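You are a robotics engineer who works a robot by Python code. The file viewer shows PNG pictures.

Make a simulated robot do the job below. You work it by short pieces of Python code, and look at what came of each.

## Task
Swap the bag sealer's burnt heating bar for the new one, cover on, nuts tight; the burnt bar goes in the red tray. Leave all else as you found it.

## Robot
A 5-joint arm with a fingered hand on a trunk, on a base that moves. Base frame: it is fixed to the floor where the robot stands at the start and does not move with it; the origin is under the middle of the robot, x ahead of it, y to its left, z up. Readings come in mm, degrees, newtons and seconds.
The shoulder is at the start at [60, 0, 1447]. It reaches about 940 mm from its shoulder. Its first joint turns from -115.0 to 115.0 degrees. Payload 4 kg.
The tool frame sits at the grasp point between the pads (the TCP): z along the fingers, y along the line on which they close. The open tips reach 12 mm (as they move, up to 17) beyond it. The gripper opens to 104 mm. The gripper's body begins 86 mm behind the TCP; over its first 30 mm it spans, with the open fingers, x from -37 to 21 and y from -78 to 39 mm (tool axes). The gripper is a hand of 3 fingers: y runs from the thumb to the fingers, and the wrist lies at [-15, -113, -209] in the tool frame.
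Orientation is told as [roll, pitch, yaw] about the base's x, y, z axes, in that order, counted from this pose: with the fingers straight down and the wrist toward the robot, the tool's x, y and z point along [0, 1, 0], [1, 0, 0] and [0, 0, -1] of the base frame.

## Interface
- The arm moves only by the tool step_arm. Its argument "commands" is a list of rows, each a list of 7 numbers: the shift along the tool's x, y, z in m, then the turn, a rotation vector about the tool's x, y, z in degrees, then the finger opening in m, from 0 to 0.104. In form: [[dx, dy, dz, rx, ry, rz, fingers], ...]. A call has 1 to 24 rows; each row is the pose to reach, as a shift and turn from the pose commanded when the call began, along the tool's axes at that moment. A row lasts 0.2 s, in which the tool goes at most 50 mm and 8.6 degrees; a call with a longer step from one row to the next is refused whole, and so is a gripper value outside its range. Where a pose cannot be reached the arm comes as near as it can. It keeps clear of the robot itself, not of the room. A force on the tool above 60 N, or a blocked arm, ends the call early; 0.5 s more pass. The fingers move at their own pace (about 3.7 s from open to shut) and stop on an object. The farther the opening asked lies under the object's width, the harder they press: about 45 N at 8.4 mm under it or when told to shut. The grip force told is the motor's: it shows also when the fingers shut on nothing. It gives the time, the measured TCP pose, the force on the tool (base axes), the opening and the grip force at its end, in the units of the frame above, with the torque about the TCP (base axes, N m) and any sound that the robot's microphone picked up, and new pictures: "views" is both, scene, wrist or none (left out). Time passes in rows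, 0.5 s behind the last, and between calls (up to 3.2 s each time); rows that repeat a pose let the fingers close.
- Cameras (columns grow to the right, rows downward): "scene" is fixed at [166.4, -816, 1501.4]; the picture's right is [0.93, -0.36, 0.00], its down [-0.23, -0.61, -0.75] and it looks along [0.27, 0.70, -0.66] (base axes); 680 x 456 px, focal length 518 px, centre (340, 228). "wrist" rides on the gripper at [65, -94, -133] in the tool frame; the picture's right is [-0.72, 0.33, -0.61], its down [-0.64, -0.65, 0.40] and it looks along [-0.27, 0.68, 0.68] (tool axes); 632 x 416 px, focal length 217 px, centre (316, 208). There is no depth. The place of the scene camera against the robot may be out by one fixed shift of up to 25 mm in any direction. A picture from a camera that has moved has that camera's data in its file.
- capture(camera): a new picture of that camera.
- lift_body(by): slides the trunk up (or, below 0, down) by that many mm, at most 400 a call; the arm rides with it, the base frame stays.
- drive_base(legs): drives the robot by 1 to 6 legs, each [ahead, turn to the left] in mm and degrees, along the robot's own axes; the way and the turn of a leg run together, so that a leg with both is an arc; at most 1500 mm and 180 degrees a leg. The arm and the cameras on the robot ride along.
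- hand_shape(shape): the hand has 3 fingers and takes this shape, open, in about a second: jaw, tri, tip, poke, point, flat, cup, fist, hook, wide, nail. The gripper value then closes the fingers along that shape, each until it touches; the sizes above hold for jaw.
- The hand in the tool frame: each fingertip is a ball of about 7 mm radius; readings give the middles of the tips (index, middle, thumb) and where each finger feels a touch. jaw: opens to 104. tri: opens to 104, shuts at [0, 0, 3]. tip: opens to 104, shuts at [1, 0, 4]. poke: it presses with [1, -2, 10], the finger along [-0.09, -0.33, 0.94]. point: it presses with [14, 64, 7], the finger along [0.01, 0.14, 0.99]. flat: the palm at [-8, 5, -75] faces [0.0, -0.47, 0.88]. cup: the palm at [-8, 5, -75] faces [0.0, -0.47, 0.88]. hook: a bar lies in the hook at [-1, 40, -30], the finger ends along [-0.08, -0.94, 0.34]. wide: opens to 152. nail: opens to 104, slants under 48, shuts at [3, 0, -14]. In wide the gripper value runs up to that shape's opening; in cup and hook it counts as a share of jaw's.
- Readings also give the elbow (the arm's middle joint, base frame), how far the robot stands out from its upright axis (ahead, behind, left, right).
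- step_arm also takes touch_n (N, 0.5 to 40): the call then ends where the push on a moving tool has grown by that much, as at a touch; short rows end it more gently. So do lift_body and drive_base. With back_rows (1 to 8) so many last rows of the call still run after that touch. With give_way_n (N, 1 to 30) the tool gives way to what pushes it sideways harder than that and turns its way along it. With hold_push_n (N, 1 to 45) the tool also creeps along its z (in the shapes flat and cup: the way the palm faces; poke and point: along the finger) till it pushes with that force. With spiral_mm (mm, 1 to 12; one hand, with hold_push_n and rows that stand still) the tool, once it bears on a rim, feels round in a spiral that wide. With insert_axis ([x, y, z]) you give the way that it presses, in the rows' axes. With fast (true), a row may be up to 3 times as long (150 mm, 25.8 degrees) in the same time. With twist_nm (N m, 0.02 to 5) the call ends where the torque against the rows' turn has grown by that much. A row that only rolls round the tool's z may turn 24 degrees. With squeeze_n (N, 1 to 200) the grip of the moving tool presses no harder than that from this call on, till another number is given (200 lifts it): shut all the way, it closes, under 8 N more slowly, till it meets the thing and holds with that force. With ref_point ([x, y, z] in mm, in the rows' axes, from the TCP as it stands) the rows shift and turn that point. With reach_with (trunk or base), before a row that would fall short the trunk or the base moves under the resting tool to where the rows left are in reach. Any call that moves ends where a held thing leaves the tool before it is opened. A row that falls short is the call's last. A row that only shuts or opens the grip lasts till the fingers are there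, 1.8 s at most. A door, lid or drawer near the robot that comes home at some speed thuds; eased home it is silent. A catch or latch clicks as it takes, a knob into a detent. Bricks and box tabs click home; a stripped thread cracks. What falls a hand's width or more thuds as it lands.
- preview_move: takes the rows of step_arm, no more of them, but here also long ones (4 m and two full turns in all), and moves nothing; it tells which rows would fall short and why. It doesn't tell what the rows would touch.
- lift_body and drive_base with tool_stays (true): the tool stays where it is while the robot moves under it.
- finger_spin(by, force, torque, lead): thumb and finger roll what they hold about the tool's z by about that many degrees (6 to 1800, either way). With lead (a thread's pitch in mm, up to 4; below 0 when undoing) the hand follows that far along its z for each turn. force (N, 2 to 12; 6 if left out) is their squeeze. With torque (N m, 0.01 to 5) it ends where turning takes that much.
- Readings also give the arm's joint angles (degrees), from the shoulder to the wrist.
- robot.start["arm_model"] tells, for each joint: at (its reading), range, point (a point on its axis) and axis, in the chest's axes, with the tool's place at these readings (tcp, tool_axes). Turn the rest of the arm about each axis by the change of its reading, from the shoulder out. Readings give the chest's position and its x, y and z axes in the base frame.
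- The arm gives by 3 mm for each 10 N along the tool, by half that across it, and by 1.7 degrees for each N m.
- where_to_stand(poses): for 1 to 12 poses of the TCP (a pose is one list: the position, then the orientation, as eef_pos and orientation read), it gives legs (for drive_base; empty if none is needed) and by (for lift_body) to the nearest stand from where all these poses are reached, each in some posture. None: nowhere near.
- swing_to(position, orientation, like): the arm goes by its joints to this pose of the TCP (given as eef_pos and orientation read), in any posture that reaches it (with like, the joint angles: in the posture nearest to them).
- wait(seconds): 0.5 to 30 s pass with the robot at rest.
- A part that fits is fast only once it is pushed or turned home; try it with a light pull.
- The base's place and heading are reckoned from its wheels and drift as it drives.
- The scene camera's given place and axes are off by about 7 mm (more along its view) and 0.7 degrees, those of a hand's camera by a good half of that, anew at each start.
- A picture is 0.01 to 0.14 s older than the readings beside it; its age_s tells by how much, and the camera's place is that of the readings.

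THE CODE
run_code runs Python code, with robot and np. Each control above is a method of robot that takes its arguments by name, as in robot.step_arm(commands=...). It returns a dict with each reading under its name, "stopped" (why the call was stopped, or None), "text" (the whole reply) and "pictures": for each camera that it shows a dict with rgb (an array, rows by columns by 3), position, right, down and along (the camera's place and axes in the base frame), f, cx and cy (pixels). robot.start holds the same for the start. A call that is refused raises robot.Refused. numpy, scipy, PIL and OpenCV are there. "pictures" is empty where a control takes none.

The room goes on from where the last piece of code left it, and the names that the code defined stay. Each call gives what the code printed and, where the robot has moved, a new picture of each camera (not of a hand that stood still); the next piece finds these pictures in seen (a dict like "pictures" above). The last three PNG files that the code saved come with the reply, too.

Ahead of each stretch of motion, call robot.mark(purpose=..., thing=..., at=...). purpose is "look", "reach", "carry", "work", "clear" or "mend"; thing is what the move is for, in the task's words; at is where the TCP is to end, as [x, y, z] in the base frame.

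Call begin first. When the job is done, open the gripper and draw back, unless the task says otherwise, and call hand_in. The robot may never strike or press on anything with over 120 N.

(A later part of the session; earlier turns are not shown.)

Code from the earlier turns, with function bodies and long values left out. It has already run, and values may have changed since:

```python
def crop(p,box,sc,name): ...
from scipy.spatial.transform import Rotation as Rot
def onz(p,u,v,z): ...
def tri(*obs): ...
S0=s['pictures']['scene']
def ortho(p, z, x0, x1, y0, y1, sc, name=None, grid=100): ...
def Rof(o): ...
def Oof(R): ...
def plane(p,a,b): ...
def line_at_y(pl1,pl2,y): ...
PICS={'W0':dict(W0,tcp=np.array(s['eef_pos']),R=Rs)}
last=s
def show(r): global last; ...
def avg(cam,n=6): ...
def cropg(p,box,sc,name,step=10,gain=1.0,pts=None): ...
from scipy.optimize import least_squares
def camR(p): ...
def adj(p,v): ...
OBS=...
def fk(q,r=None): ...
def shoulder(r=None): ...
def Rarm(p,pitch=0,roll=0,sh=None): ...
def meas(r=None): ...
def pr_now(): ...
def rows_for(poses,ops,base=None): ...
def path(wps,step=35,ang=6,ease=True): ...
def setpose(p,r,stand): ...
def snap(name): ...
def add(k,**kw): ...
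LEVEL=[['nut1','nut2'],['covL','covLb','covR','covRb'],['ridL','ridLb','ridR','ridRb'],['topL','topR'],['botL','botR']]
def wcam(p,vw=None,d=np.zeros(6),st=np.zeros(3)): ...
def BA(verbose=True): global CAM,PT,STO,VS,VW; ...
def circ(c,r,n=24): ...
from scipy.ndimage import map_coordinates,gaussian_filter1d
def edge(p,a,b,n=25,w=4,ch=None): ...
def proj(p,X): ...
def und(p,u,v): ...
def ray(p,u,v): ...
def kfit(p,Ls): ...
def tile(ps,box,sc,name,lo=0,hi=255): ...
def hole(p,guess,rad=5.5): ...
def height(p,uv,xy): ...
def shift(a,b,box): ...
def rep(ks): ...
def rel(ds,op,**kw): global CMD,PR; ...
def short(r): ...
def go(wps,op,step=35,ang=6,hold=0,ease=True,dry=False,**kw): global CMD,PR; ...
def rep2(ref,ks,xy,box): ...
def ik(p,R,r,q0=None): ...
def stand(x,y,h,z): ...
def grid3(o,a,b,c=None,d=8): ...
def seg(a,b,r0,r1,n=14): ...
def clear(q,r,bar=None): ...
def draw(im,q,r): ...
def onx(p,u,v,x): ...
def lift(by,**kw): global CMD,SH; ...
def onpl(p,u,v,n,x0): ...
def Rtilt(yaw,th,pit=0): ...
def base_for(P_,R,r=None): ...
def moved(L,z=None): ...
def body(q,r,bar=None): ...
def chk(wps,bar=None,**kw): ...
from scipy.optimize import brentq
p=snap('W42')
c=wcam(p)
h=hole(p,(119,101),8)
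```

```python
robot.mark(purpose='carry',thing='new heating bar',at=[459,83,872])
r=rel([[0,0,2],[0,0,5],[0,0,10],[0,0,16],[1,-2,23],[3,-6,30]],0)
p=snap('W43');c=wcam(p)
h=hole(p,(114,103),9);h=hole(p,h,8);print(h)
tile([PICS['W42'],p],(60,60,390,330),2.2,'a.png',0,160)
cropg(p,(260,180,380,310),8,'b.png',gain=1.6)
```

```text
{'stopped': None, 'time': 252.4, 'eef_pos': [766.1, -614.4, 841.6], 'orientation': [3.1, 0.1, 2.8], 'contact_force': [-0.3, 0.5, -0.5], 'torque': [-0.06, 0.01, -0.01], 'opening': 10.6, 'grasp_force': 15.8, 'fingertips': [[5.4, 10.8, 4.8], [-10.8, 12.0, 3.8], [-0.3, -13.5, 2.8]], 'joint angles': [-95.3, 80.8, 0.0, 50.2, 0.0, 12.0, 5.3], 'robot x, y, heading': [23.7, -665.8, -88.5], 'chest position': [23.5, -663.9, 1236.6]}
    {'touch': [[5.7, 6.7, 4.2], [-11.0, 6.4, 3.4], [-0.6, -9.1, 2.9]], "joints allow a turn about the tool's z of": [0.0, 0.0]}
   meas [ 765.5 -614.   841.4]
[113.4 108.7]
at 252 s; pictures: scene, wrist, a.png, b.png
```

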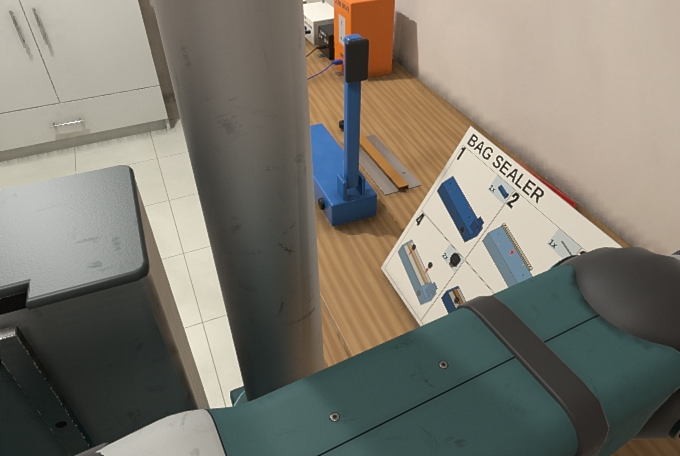

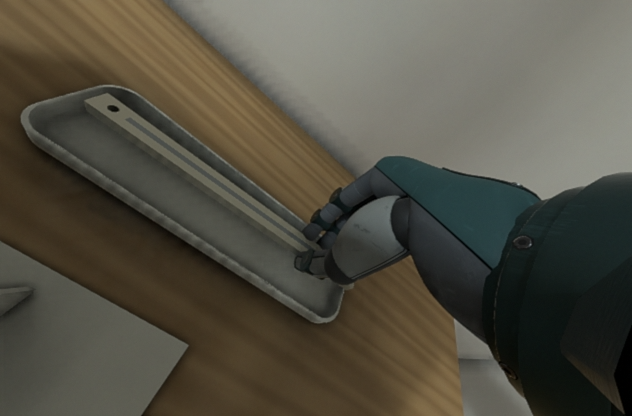

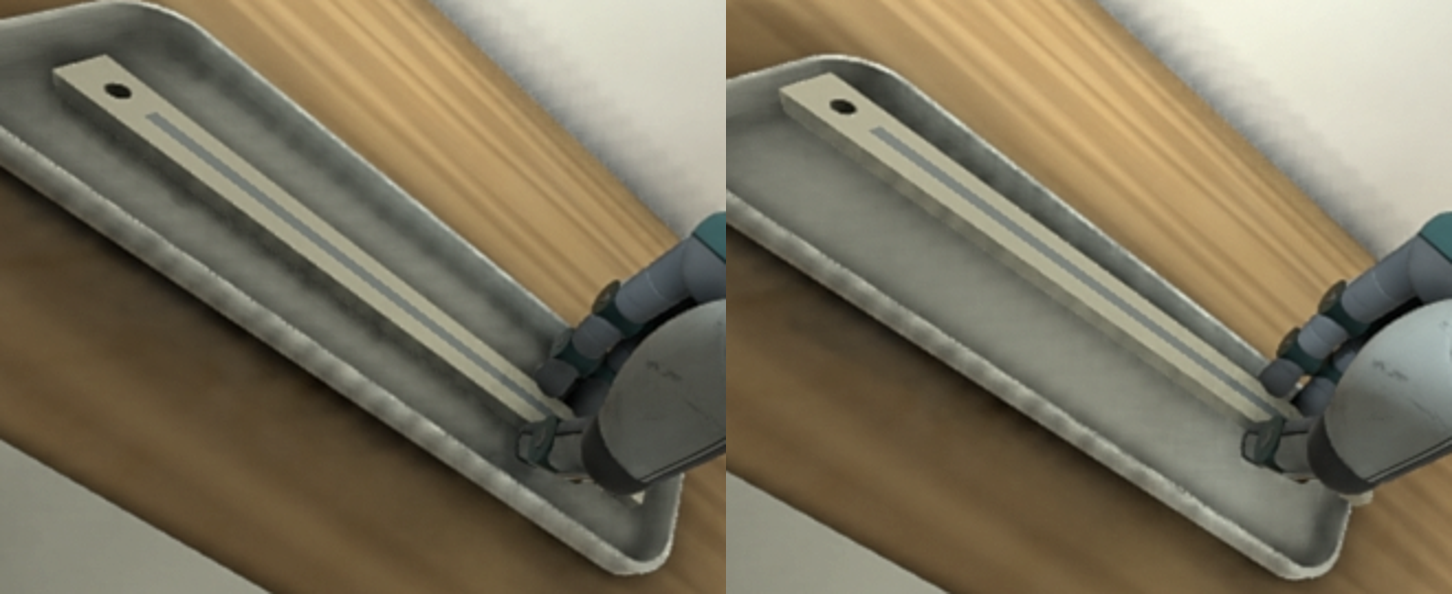

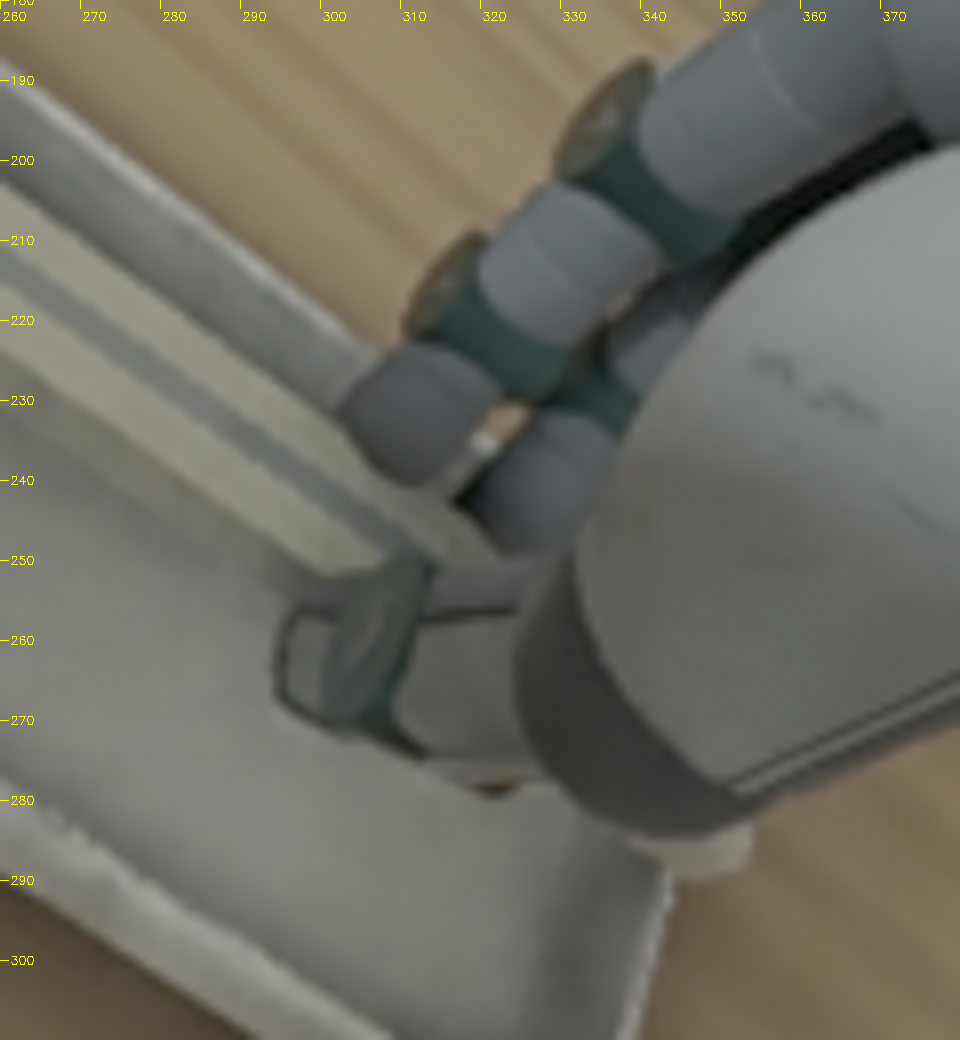

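```python
NBAR=([183,0,22],[-51,0,4])
wps=[[785,-622,880,0,5.5],[797,-621,930,0,5.5]]
assert chk(wps,NBAR)>=12
r=go(wps,0,step=22)
p=snap('W44');c=wcam(p)
h=hole(p,(113,109),9);h=hole(p,h,8);print(h)
tile([PICS['W43'],p],(60,60,390,330),2.2,'a.png',0,160)
```

```text
[(18, 'fore'), (23, 'fore'), (30, 'fore'), (36, 'fore'), (39, 'cam'), (38, 'cam'), (39, 'cam'), (41, 'cam')]
{'stopped': None, 'time': 254.1, 'eef_pos': [796.9, -622.6, 926.8], 'orientation': [3.1, 0.0, 2.0], 'contact_force': [0.1, 0.1, -0.6], 'torque': [0.0, 0.0, -0.02], 'opening': 10.6, 'grasp_force': 15.9, 'fingertips': [[5.4, 10.8, 4.8], [-10.8, 12.0, 3.8], [-0.3, -13.5, 2.8]], 'joint angles': [-94.4, 75.8, 0.0, 44.9, 0.0, 22.2, 5.4], 'robot x, y, heading': [23.7, -665.8, -88.5], 'chest position': [23.5, -663.9, 1236.6]}
    {'touch': [[6.1, 6.7, 4.4], [-11.2, 5.8, 4.0], [-0.1, -9.5, 3.1]], "joints allow a turn about the tool's z of": [0.0, 0.0]}
   rows 6 meas [ 796.4 -622.2  926.8] aim [ 797. -621.  930.] [3.3 0.1 1.9]
[112.8 108.8]
at 254 s; pictures: scene, wrist, a.png
```

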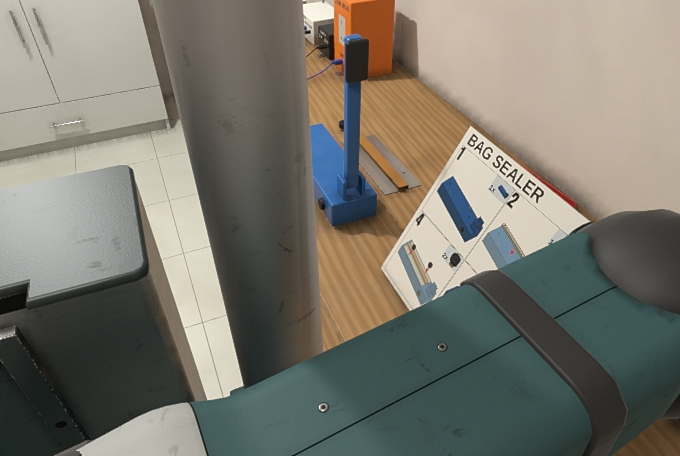

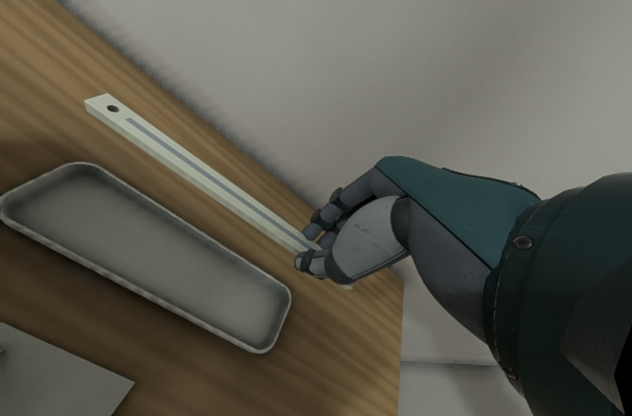

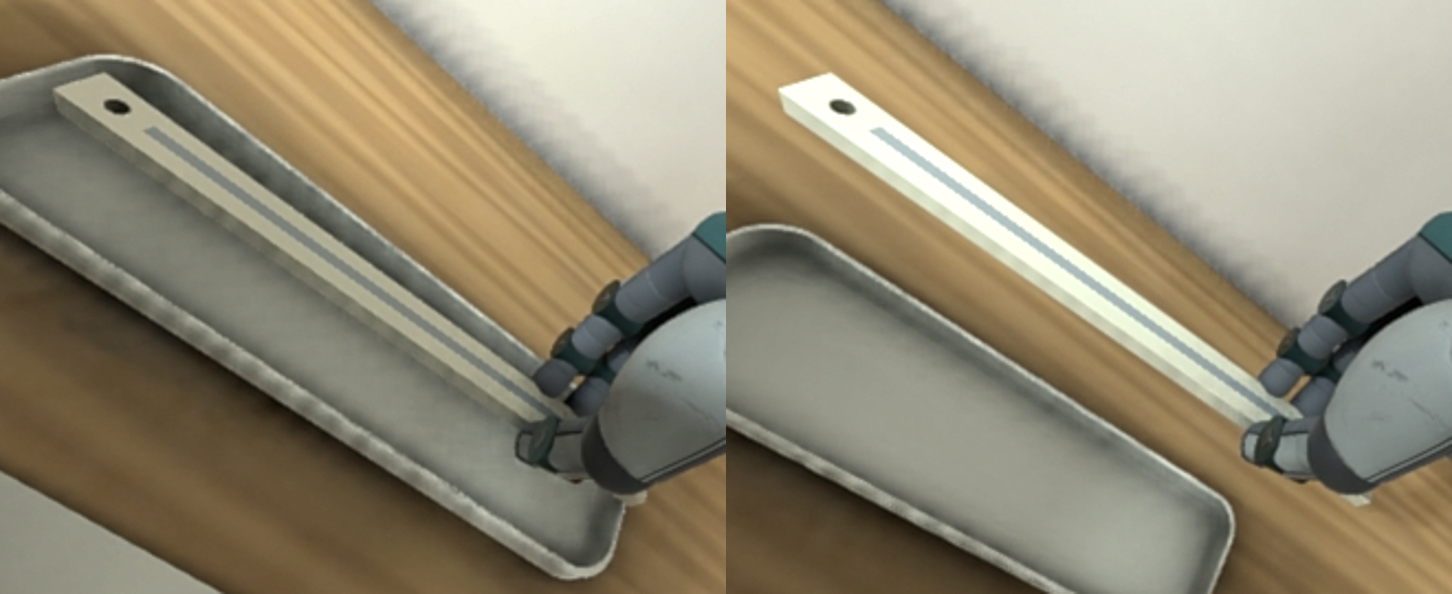

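```python
r=lift(210);SH=shoulder();CMD=meas();PR=pr_now()
p=snap('W45');print(hole(p,(113,109),8))
def tcam(p): return wcam(dict(p,tcp=np.zeros(3),R=np.eye(3)))
cropg(p,(75,85,155,145),14,'a.png',step=5)
cropg(p,(330,272,365,300),24,'b.png',step=5,gain=1.3)
cropg(PICS['W42'],(330,272,365,300),24,'c.png',step=5,gain=1.6)
```

```text
{'stopped': None, 'time': 257.4, 'eef_pos': [796.4, -620.7, 1138.0], 'orientation': [3.1, 0.0, 2.0], 'contact_force': [0.2, 0.0, 0.3], 'torque': [-0.04, 0.02, 0.03], 'opening': 10.5, 'grasp_force': 16.5, 'fingertips': [[5.4, 10.8, 4.8], [-9.4, 12.2, 4.1], [-0.3, -13.5, 2.8]], 'joint angles': [-94.4, 76.0, 0.0, 44.7, 0.0, 22.2, 5.4], 'robot x, y, heading': [23.7, -665.8, -88.5], 'chest position': [24.1, -664.3, 1446.8]}
    {'touch': [[5.6, 7.3, 3.6], [-10.0, 7.8, 2.8], [0.6, -8.7, 3.6]]}
[112.6 113.4]
at 257 s; pictures: scene, wrist, a.png, b.png, c.png
```

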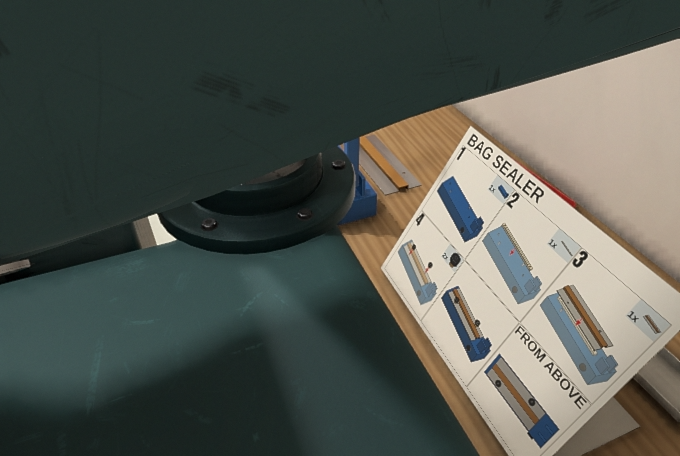

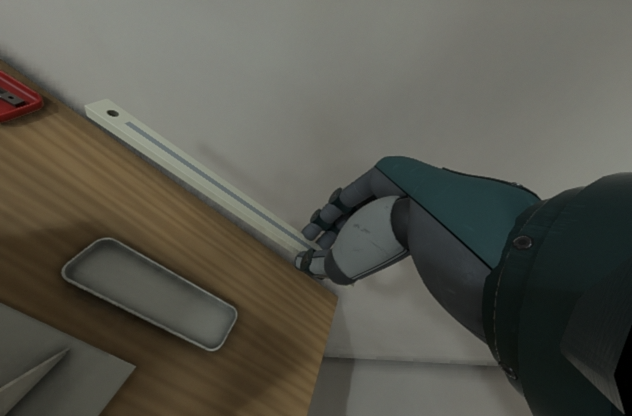

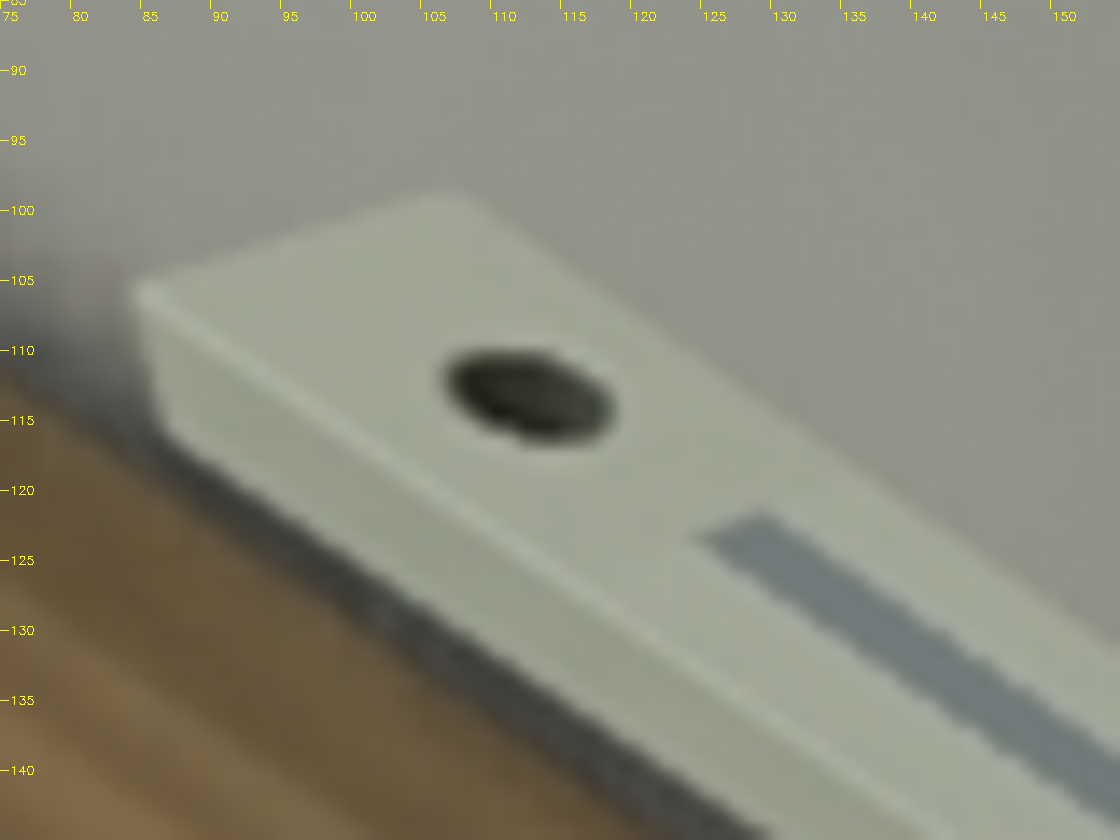

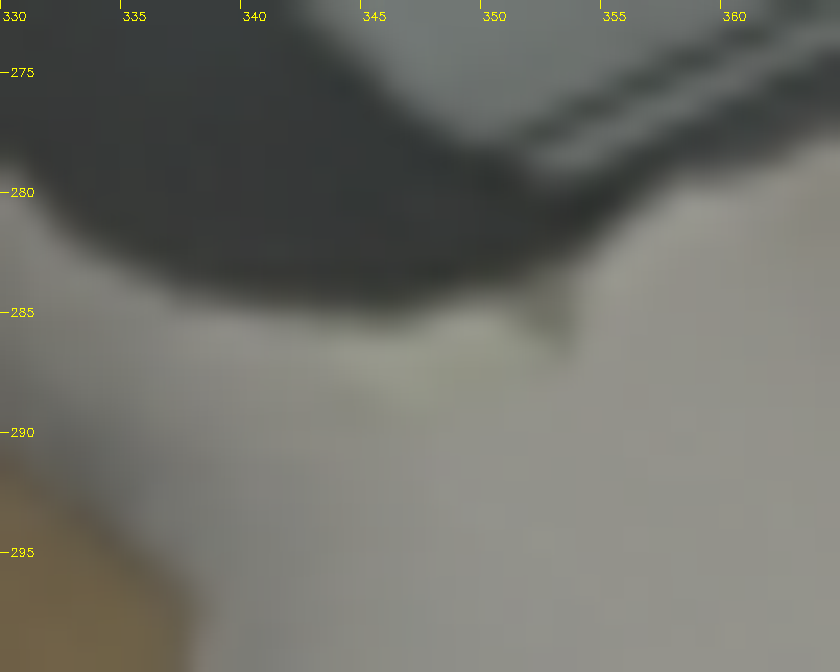

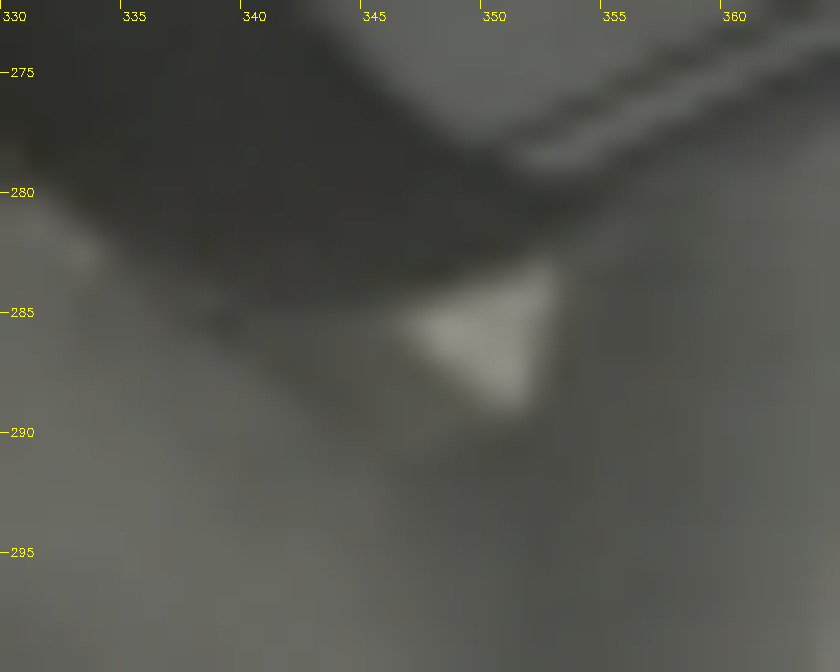

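```python
c42=wcam(PICS['W42']);H42=c42['R'].T@(onz(c42,*hole(PICS['W42'],(114,101),8),812.5)-c42['tcp']);print(H42,c42['R'].T@(onz(c42,351.8,289.6,812.5)-c42['tcp']))
G0=np.array([0,-1.2,3.7]);DL=np.linalg.norm(H42-G0)
def inhand(p,g=(113,113)):
    h=hole(p,hole(p,g,10),8.5);o,d=ray(tcam(p),*h);b=(o-G0)@d;t=-b+np.sqrt(b*b-((o-G0)@(o-G0)-DL**2));H=o+t*d;a=(H-G0)/DL
    return h,H,np.degrees(np.arcsin(a[2])),np.degrees(np.arctan2(-a[1],a[0]))
for k,g in(('W42',(114,101)),('W43',(113,109)),('W45',(113,113))): print(k,inhand(PICS[k],g))
PINL=np.array([452.6,252.9,868]);PINR=np.array([461,43.4,868]);ax=(PINL-PINR)/np.linalg.norm(PINL-PINR)
h,H,th,yw=inhand(PICS['W45']);R=Rtilt(2.3-yw,th+.3);P_=PINL-R@H;L=base_for(P_,R);print(P_,L)
print([clear(last['joint angles'],moved(x),NBAR) for x in np.linspace(0,L,8)])
r=show(robot.drive_base(legs=[[float(round(L)),0]]))
STAND=5;SH=shoulder();CMD=meas();PR=pr_now();print(SH,CMD[0],PR,base_for(P_,R),last['chest axes'])
p=snap('W46');print(inhand(p))
crop(p,(0,0,632,416),2,'a.png')
```

```text
[169.8  -1.6  13.1] [-51.3  -8.2  -0. ]
W42 (array([113.7, 101.4]), array([169.8,  -1.6,  13.1]), np.float64(3.15859983731801), np.float64(0.15134236633986145))
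W43 (array([113.4, 108.7]), array([169.3,  -2.5,  18.9]), np.float64(5.141732485310865), np.float64(0.42504557672785925))
W45 (array([112.6, 113.4]), array([169. ,  -3.5,  22.6]), np.float64(6.373990377200549), np.float64(0.7678537451662946))
[460.6  82.6 870.8] -702.3754837635389
[{'lever': (483, 'bar'), 'board': (160, 'hand')}, {'lever': (407, 'bar'), 'board': (156, 'hand')}, {'lever': (342, 'bar'), 'board': (156, 'hand')}, {'lever': (278, 'cam'), 'board': (155, 'hand')}, {'lever': (218, 'cam'), 'board': (155, 'hand')}, {'lever': (190, 'cam'), 'board': (160, 'hand')}, {'lever': (185, 'fore'), 'board': (189, 'bar')}, {'lever': (190, 'fore'), 'board': (251, 'bar')}]
{'stopped': None, 'time': 261.1, 'eef_pos': [775.0, 56.7, 1136.5], 'orientation': [3.2, 0.1, 1.1], 'contact_force': [0.0, 0.6, -0.8], 'torque': [-0.04, -0.03, -0.02], 'opening': 10.5, 'grasp_force': 15.7, 'fingertips': [[5.4, 10.8, 4.8], [-9.4, 12.2, 4.1], [-0.3, -13.5, 2.8]], 'joint angles': [-94.4, 75.9, 0.0, 44.8, 0.0, 22.2, 5.4], 'robot x, y, heading': [-1.4, 20.8, -89.0], 'chest position': [1.9, 25.1, 1447.9]}
    {'touch': [[5.6, 7.3, 3.8], [-11.1, 7.5, 2.6], [0.3, -8.8, 2.9]]}
[   3.   -34.9 1447.9] [ 774.9   56.6 1137. ] (np.float64(-0.053255257168302705), 5.4) -12.404816046306212 [[0.0176, -0.9998, 0.0007], [0.9998, 0.0176, -0.0004], [0.0004, 0.0007, 1.0]]
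(array([112.7, 113.5]), array([168.9,  -3.4,  22.7]), np.float64(6.419426279460397), np.float64(0.7609880870403465))
at 261 s; pictures: scene, wrist, a.png
```

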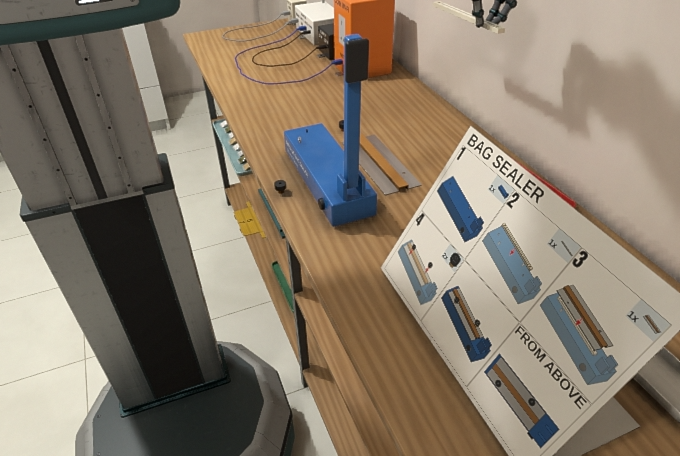

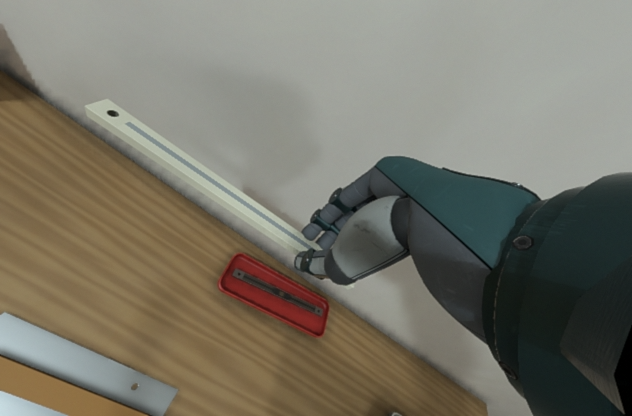

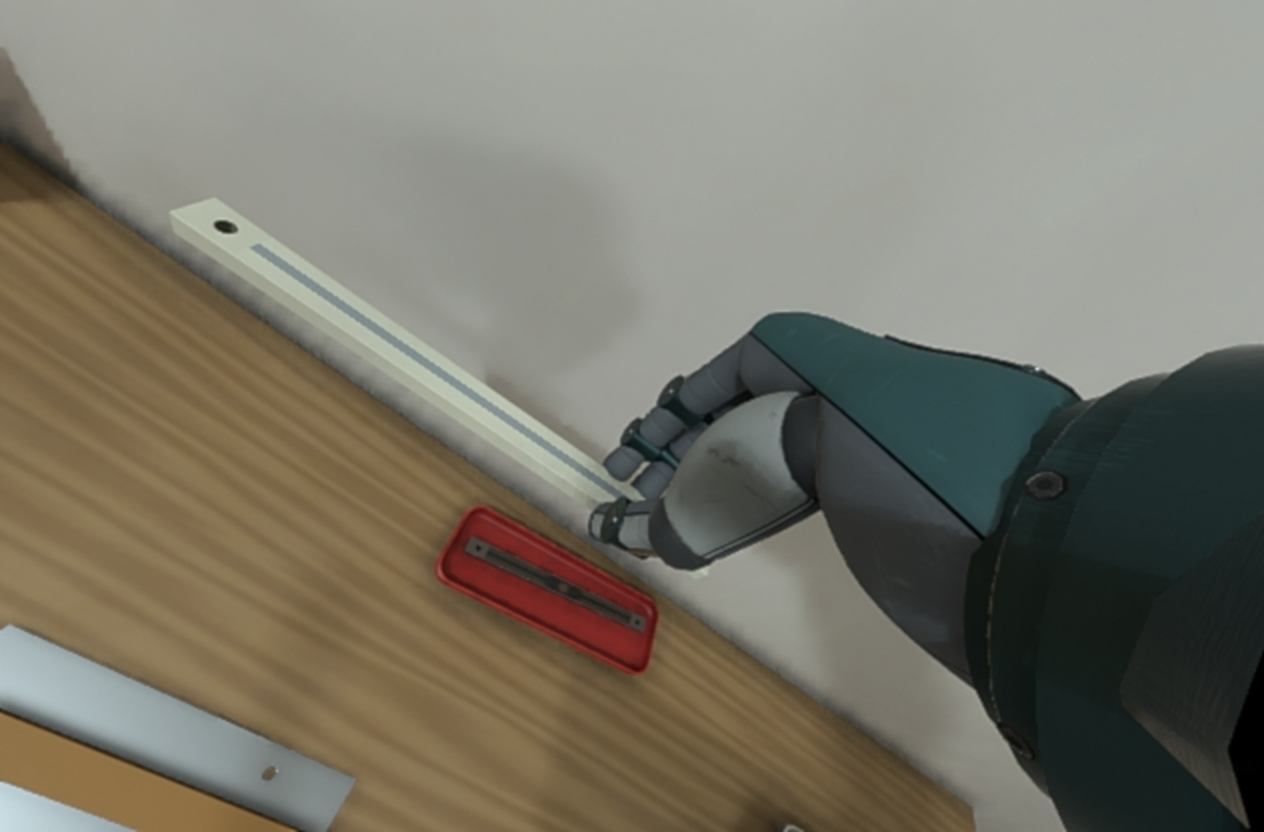

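```python
h,H,th,yw=inhand(PICS['W46']);G=np.array([460.6,83,891])
ro=brentq(lambda x:Oof(Rarm(G,0,x))[2]-(2.3-yw),0,20);pi_=brentq(lambda x:Oof(Rarm(G,x,ro))[1],-5,5);print(ro,pi_,Oof(Rarm(G,pi_,ro)))
wps=[[680,135,1075,0,7],[510,112,945,-.3,11],[*G,pi_,ro]]
assert chk(wps,NBAR)>=18
r=go(wps,0,step=30)
p=snap('W47');print(inhand(p))
cropg(p,(0,60,420,416),3.2,'a.png',step=20,pts=proj(wcam(p),[PINL,PINR,PT['stud1'],PT['topL'],PT['topR'],PT['p1']]))
cropg(p['scene'],(275,100,375,200),10,'b.png',gain=1.2)
```

```text
12.779780330958696 -0.6931719747362987 [7.8 0.  1.5]
[(186, 'fore'), (181, 'fore'), (175, 'fore'), (169, 'fore'), (163, 'fore'), (156, 'fore'), (149, 'fore'), (140, 'fore'), (131, 'fore'), (119, 'fore'), (107, 'fore'), (95, 'fore'), (84, 'fore'), (73, 'fore'), (62, 'fore'), (53, 'fore'), (45, 'fore'), (38, 'fore'), (33, 'fore'), (29, 'fore'), (25, 'fore'), (24, 'fore'), (25, 'fore'), (28, 'fore'), (31, 'hand'), (32, 'hand'), (32, 'hand'), (30, 'hand'), (27, 'bar'), (20, 'bar'), (17, 'bar')]
Traceback (most recent call last):
  File "code59", line 5, in <module>
    assert chk(wps,NBAR)>=18
           ^^^^^^^^^^^^^^^^^
AssertionError
at 261 s; pictures: none, as the robot has not moved
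```

```python
wps=[[680,150,1075,0,7],[510,125,945,-.3,11],[G[0],G[1]+2,G[2],pi_,ro]]
assert chk(wps,NBAR)>=15
r=go(wps,0,step=30)
p=snap('W47');print(inhand(p))
cropg(p,(0,60,420,416),3.2,'a.png',step=20,pts=proj(wcam(p),[PINL,PINR,PT['stud1'],PT['topL'],PT['topR'],PT['p1']]))
cropg(p['scene'],(275,100,375,200),10,'b.png',gain=1.2)
```

```text
[(186, 'fore'), (182, 'fore'), (177, 'fore'), (173, 'fore'), (168, 'fore'), (163, 'fore'), (157, 'fore'), (151, 'fore'), (143, 'fore'), (134, 'fore'), (123, 'fore'), (111, 'fore'), (100, 'fore'), (89, 'fore'), (79, 'fore'), (69, 'fore'), (61, 'fore'), (53, 'fore'), (48, 'fore'), (43, 'fore'), (39, 'fore'), (36, 'fore'), (35, 'fore'), (36, 'fore'), (38, 'fore'), (41, 'fore'), (41, 'hand'), (39, 'hand'), (36, 'hand'), (32, 'bar'), (23, 'bar'), (19, 'bar')]
{'stopped': None, 'time': 264.8, 'eef_pos': [461.2, 84.4, 890.1], 'orientation': [7.6, -0.1, 2.0], 'contact_force': [-0.1, 0.1, -0.7], 'torque': [-0.02, 0.03, -0.01], 'opening': 9.8, 'grasp_force': 16.2, 'fingertips': [[5.4, 10.8, 4.8], [-10.3, 12.3, 3.5], [1.0, -14.0, 2.9]], 'joint angles': [-101.0, 83.1, 0.0, 101.0, 0.0, -41.9, 12.5], 'robot x, y, heading': [-1.4, 20.4, -89.0], 'chest position': [1.6, 25.4, 1447.5]}
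    {'touch': [[5.8, 7.3, 3.6], [-9.7, 7.1, 3.4], [1.7, -8.9, 3.1]], "joints allow a turn about the tool's z of": [0.0, 0.0]}
   rows 17 meas [460.7  85.1 889.9] aim [460.6  85.  891. ] [7.8 0.  1.8]
(array([117.7, 113.7]), array([168.7,  -0. ,  24.4]), np.float64(7.002610550565847), np.float64(-0.4046697433877451))
at 265 s; pictures: scene, wrist, a.png, b.png
```

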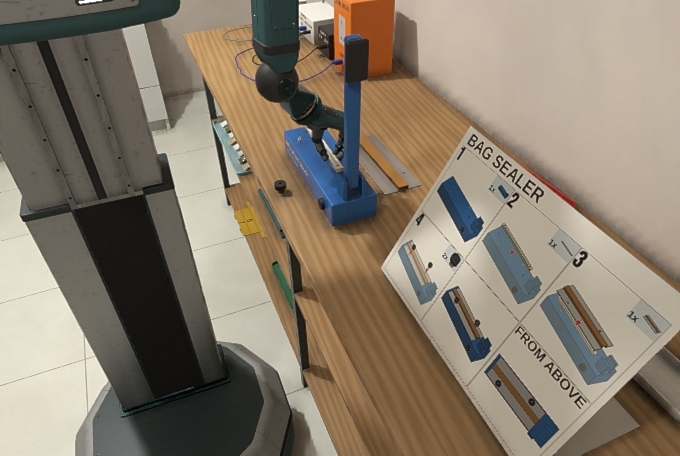

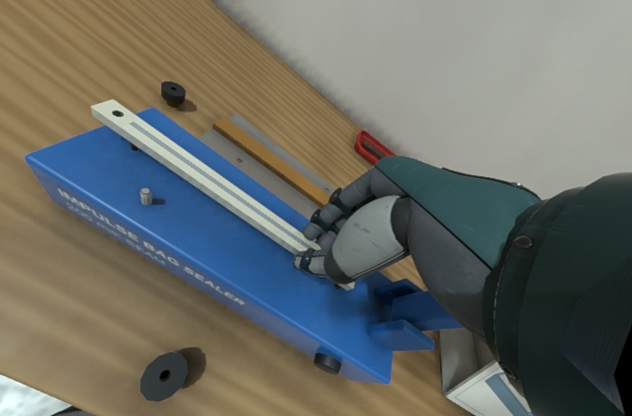

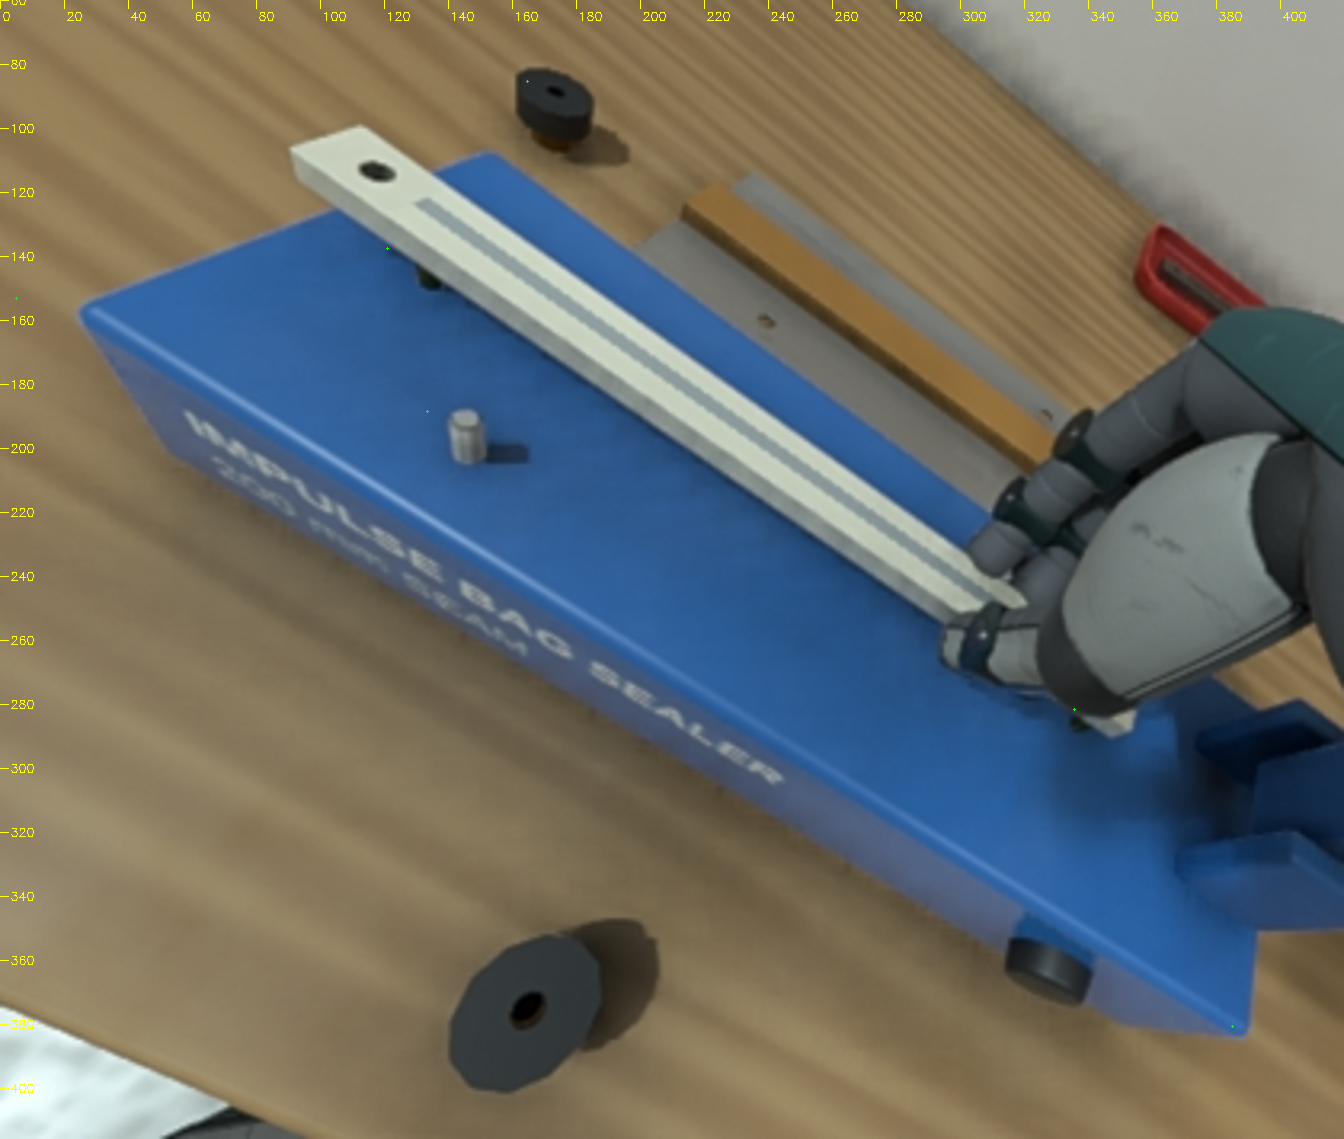

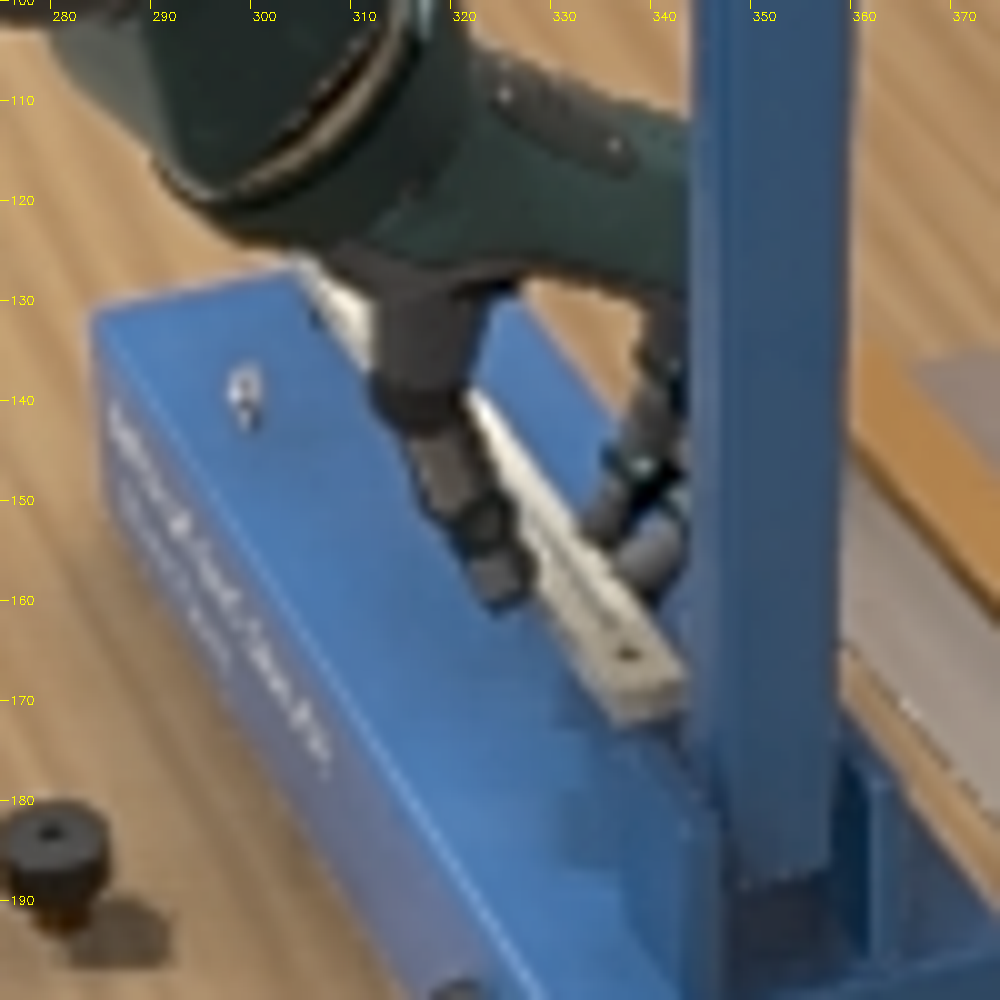

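```python
p=PICS['W47']
cropg(p,(120,128,180,212),12,'a.png',step=5,gain=1.3)
cropg(PICS['W31'],(180,170,230,255),12,'b.png',step=5,gain=1.3)
cropg(p,(322,268,368,300),22,'c.png',step=5,gain=1.5)
print(hole(p,(165,375.5),9),hole(p,(173.5,88.5),4.5),hole(p,(239.4,160.6),4.5),hole(PICS['W28'],(264.4,179.3),4.5),hole(PICS['W27'],(219,233.5),8),hole(PICS['W28'],(223.4,403.2),8),hole(PICS['W22'],(223.3,398.6),8))
print(hole(p['scene'],(337.8,165.3),2.2))
```

```text
[164.9 375.5] [173.7  88.7] [239.8 160.4] [264.6 179.4] [219.2 233.9] [223.3 403.8] [223.5 399.2]
[337.8 165.3]
at 265 s; pictures: a.png, b.png, c.png
```

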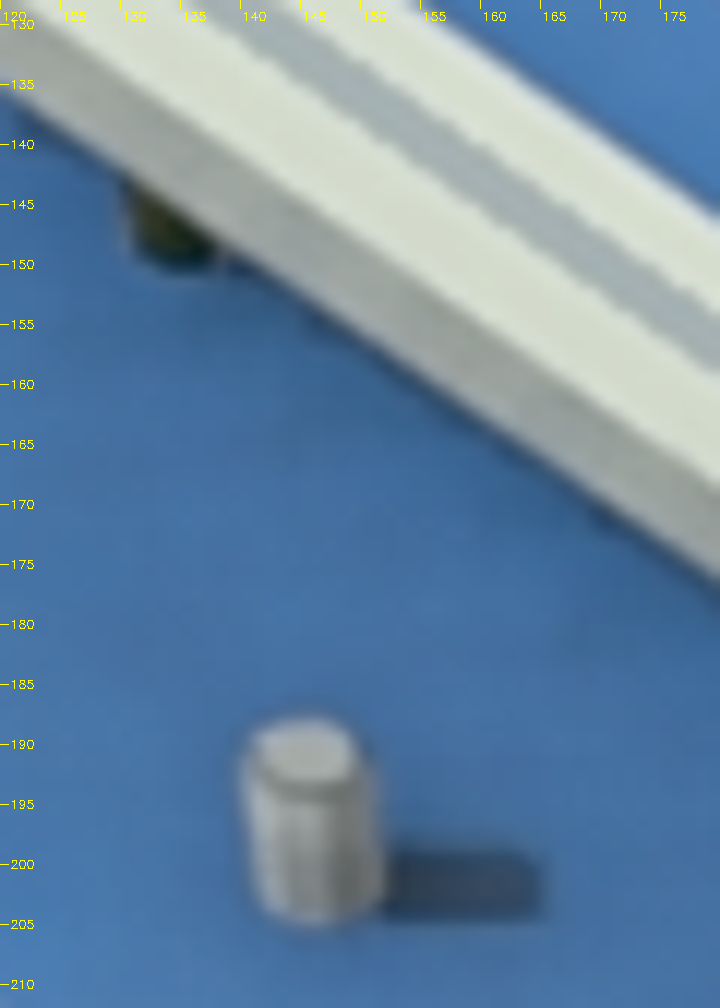

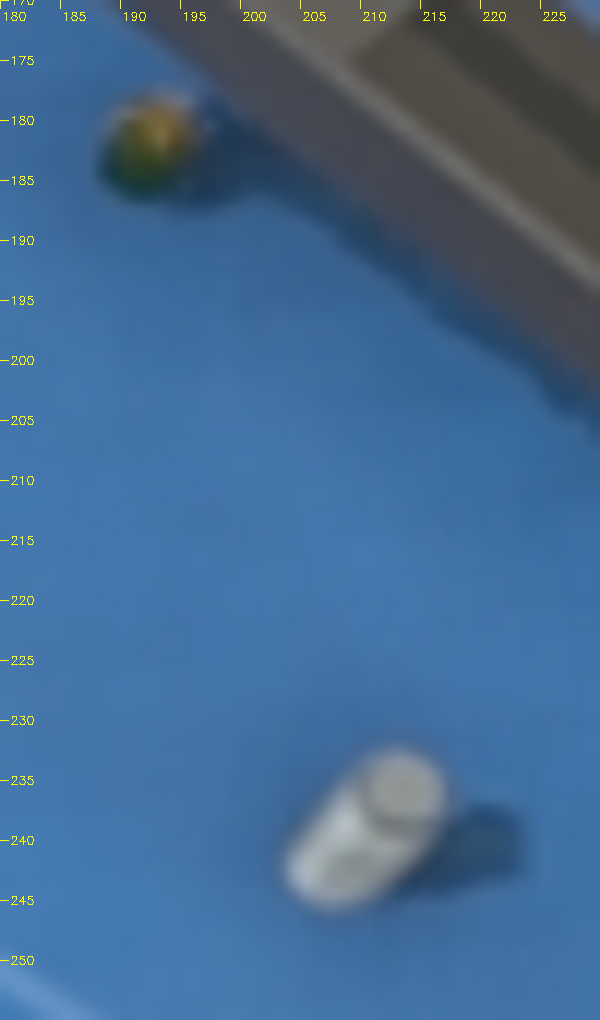

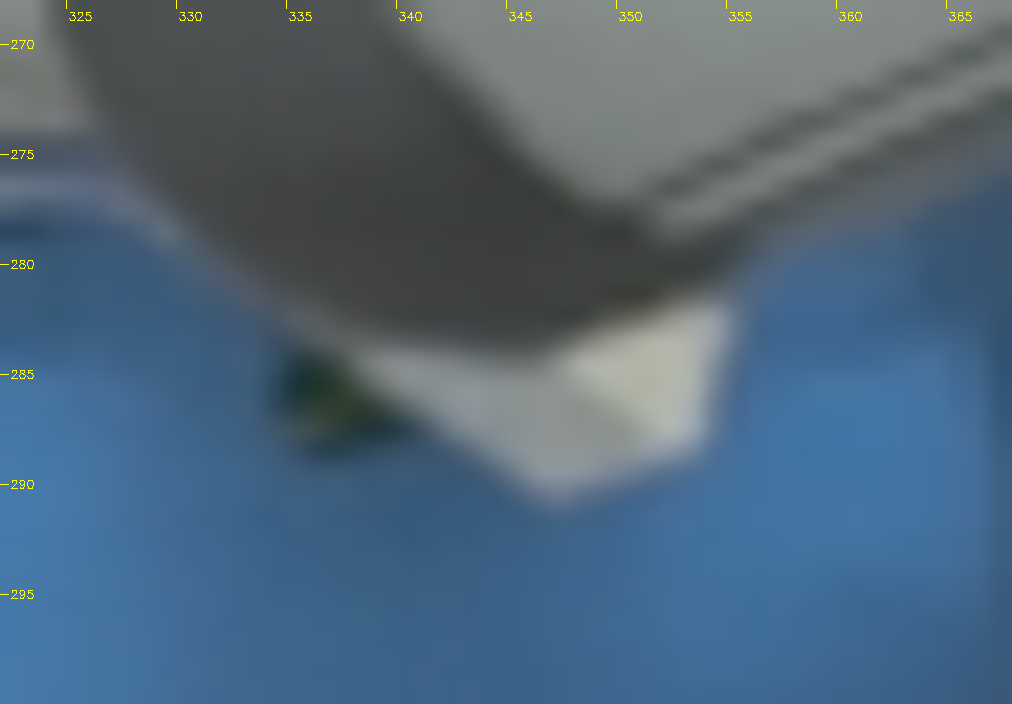

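```python
add('W47',p2=(164.9,375.5),p1=(173.7,88.7),ch=(239.6,160.5),stud1=(145.4,190.6),topL=(24,157),topR=(390.5,384.5))
add('W28',ch=(264.5,179.3),p2=(223.3,403.6));add('W27',ch=(219.4,233.7))
add('W31',stud1=(213.8,235.6),p2=tuple(hole(PICS['W31'],(223.4,403.2),8)),p1=tuple(hole(PICS['W31'],(204,102),3.5)),ch=tuple(hole(PICS['W31'],(264.4,179.3),4.5)))
add('W30',p1=tuple(hole(PICS['W30'],(210,86),3.5)),pinL=(202.4,160.6),pinR=(388.6,311.3));LEVEL.append(['pinL','pinR','barL','barLb'])
STAND=2;BA(False);STAND=5
print({k:PT[k] for k in('pinL','pinR','stud1','p1','p2','ch','nut1','nut2')},np.linalg.norm(PT['pinL']-PT['pinR']))
print([(n,proj(CAM['W47'],PT[n])-OBS[n]['W47']) for n in OBS if 'W47' in OBS[n]])
c=CAM['W47'];print(c['tcp'],Oof(c['R']),PICS['W47']['tcp'],Oof(PICS['W47']['R']))
print('pin bases',proj(c,[[*PT['pinL'][:2],860],[*PT['pinR'][:2],860]]))
def strip(p,a,b,n=24,w=4.5):
    g=p['rgb'].astype(float)[...,0];a=np.array(a,float);b=np.array(b,float);d=(b-a)/np.linalg.norm(b-a);nn=np.array([-d[1],d[0]]);out=[]
    for t in np.linspace(0,1,n):
        c=a+t*(b-a)
        for it in range(3):
            ss=np.arange(-w,w+.01,.1);pr=np.mean([map_coordinates(g,[(c+e*d)[1]+ss*nn[1]-.5,(c+e*d)[0]+ss*nn[0]-.5],order=1) for e in range(-3,4)],0)
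            wt=np.clip(np.percentile(pr,65)-pr,0,None);c=c+nn*(wt@ss)/wt.sum()
        out.append(c)
    return np.array(out)
def barfit(p,hg,corner=None,world=None,shole=None):
    """bar pose in the tool frame; origin on its top over the grip, x toward the left hole"""
    tc=tcam(p);h,H,th,yw=inhand(p,hg)
    def M(x): return x[:3],Rot.from_euler('zy',[-x[4],-x[3]],degrees=True).as_matrix()
    x0=np.r_[G0,th,yw];o,Rb=M(x0);S_=strip(p,proj(tc,o+Rb@[152,0,0]),proj(tc,o+Rb@[14,0,0]))
    def f(x):
        o,Rb=M(x);T=lambda v:o+Rb@np.array(v,float);a,b=proj(tc,T([150,0,0])),proj(tc,T([0,0,0]));d=(b-a)/np.linalg.norm(b-a)
        r=[(proj(tc,T([170,0,0]))-h)/.2,(S_-a)@[-d[1],d[0]]/.5,(o-G0)/[.35,.8,.6]]
        if corner is not None: r.append((proj(tc,T([-52,-8,0]))-corner)/.4)
        if shole is not None: r.append((proj(adj(S0,VS),world['tcp']+world['R']@T([-40,0,0]))-shole)/.4)
        return np.concatenate(r)
    o_=least_squares(f,x0);o,Rb=M(o_.x);print('barfit',np.round(o_.x,2).tolist(),'res',o_.fun[-7:],'strip',np.abs(o_.fun[2:26]).max().round(2))
    return o+Rb@[170,0,0],o+Rb@[-40,0,0]
a,b=barfit(PICS['W42'],(114,101),(351.8,289.6));print('flat check',c42['tcp']+c42['R']@a,c42['tcp']+c42['R']@b)
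for kw in ({},dict(corner=(353.8,288.8)),dict(corner=(353.8,288.8),world=c,shole=(337.8,165.3))):
    a,b=barfit(PICS['W47'],(117,113),**kw);print('L',c['tcp']+c['R']@a-PT['pinL'],'R',c['tcp']+c['R']@b-PT['pinR'])
```

```text
rms 0.5207820930300716 [-1.9  4.  19.4  0.7 -1.5  0.1] [-0.22, 2.61, -8.56, 0.24, -0.28, -0.17] {0: array([-1.3,  2.9,  0.6]), 1: array([-0.4, -1.5, -0.1]), 5: array([-2.4,  6.1,  0.8])}
{'pinL': array([452.6, 252.8, 868.7]), 'pinR': array([460.8,  44.1, 868.6]), 'stud1': array([423.4, 211.5, 874.7]), 'p1': array([573.5, 329. , 821.8]), 'p2': array([349.8, 123.1, 822.9]), 'ch': array([565.3, 214.7, 800.9]), 'nut1': array([423.6, 211.8, 885.7]), 'nut2': array([490.3,  84.4, 885.8])} 208.85748468297245
[('topL', array([-0.5, -0.8])), ('topR', array([-0.5, -0.4])), ('stud1', array([0.1, 0.1])), ('p2', array([0., 0.])), ('p1', array([-0.1,  0. ])), ('ch', array([0.1, 0.1]))]
[459.5  91.4 889.5] [ 7.6 -0.1  2.8] [461.2  85.  889.5] [ 7.6 -0.1  2. ]
pin bases [[134.1 148. ]
 [335.8 286.2]]
barfit [0.07, 0.02, 3.4, 3.22, 0.56] res [-0.3 -0.6  0.2  1.5 -0.5  0.7 -0.6] strip 0.61
flat check [ 753.3 -438.2  812.6] [ 766.1 -647.8  812. ]
barfit [0.02, 0.08, 3.21, 7.09, 0.04] res [ 0.   0.1  0.2 -0.1  0.1  1.6 -0.8] strip 0.46
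L [-1.4  8.8 19.2] R [ 0.7  7.8 17.4]
barfit [0.2, 0.33, 3.75, 7.0, 0.05] res [ 0.  -0.2  0.6  1.9  0.1  1.1 -0.3] strip 0.4
L [-1.2  9.1 18.9] R [ 1.   8.  16.8]
barfit [0.49, 0.07, 3.43, 7.23, -0.11] res [ 1.4  1.6 -0.4  1.3 -0.   1.5  0.8] strip 0.4
L [-1.   9.3 18.6] R [ 0.6  8.3 17.3]
at 265 s; pictures: none, as the robot has not moved
```

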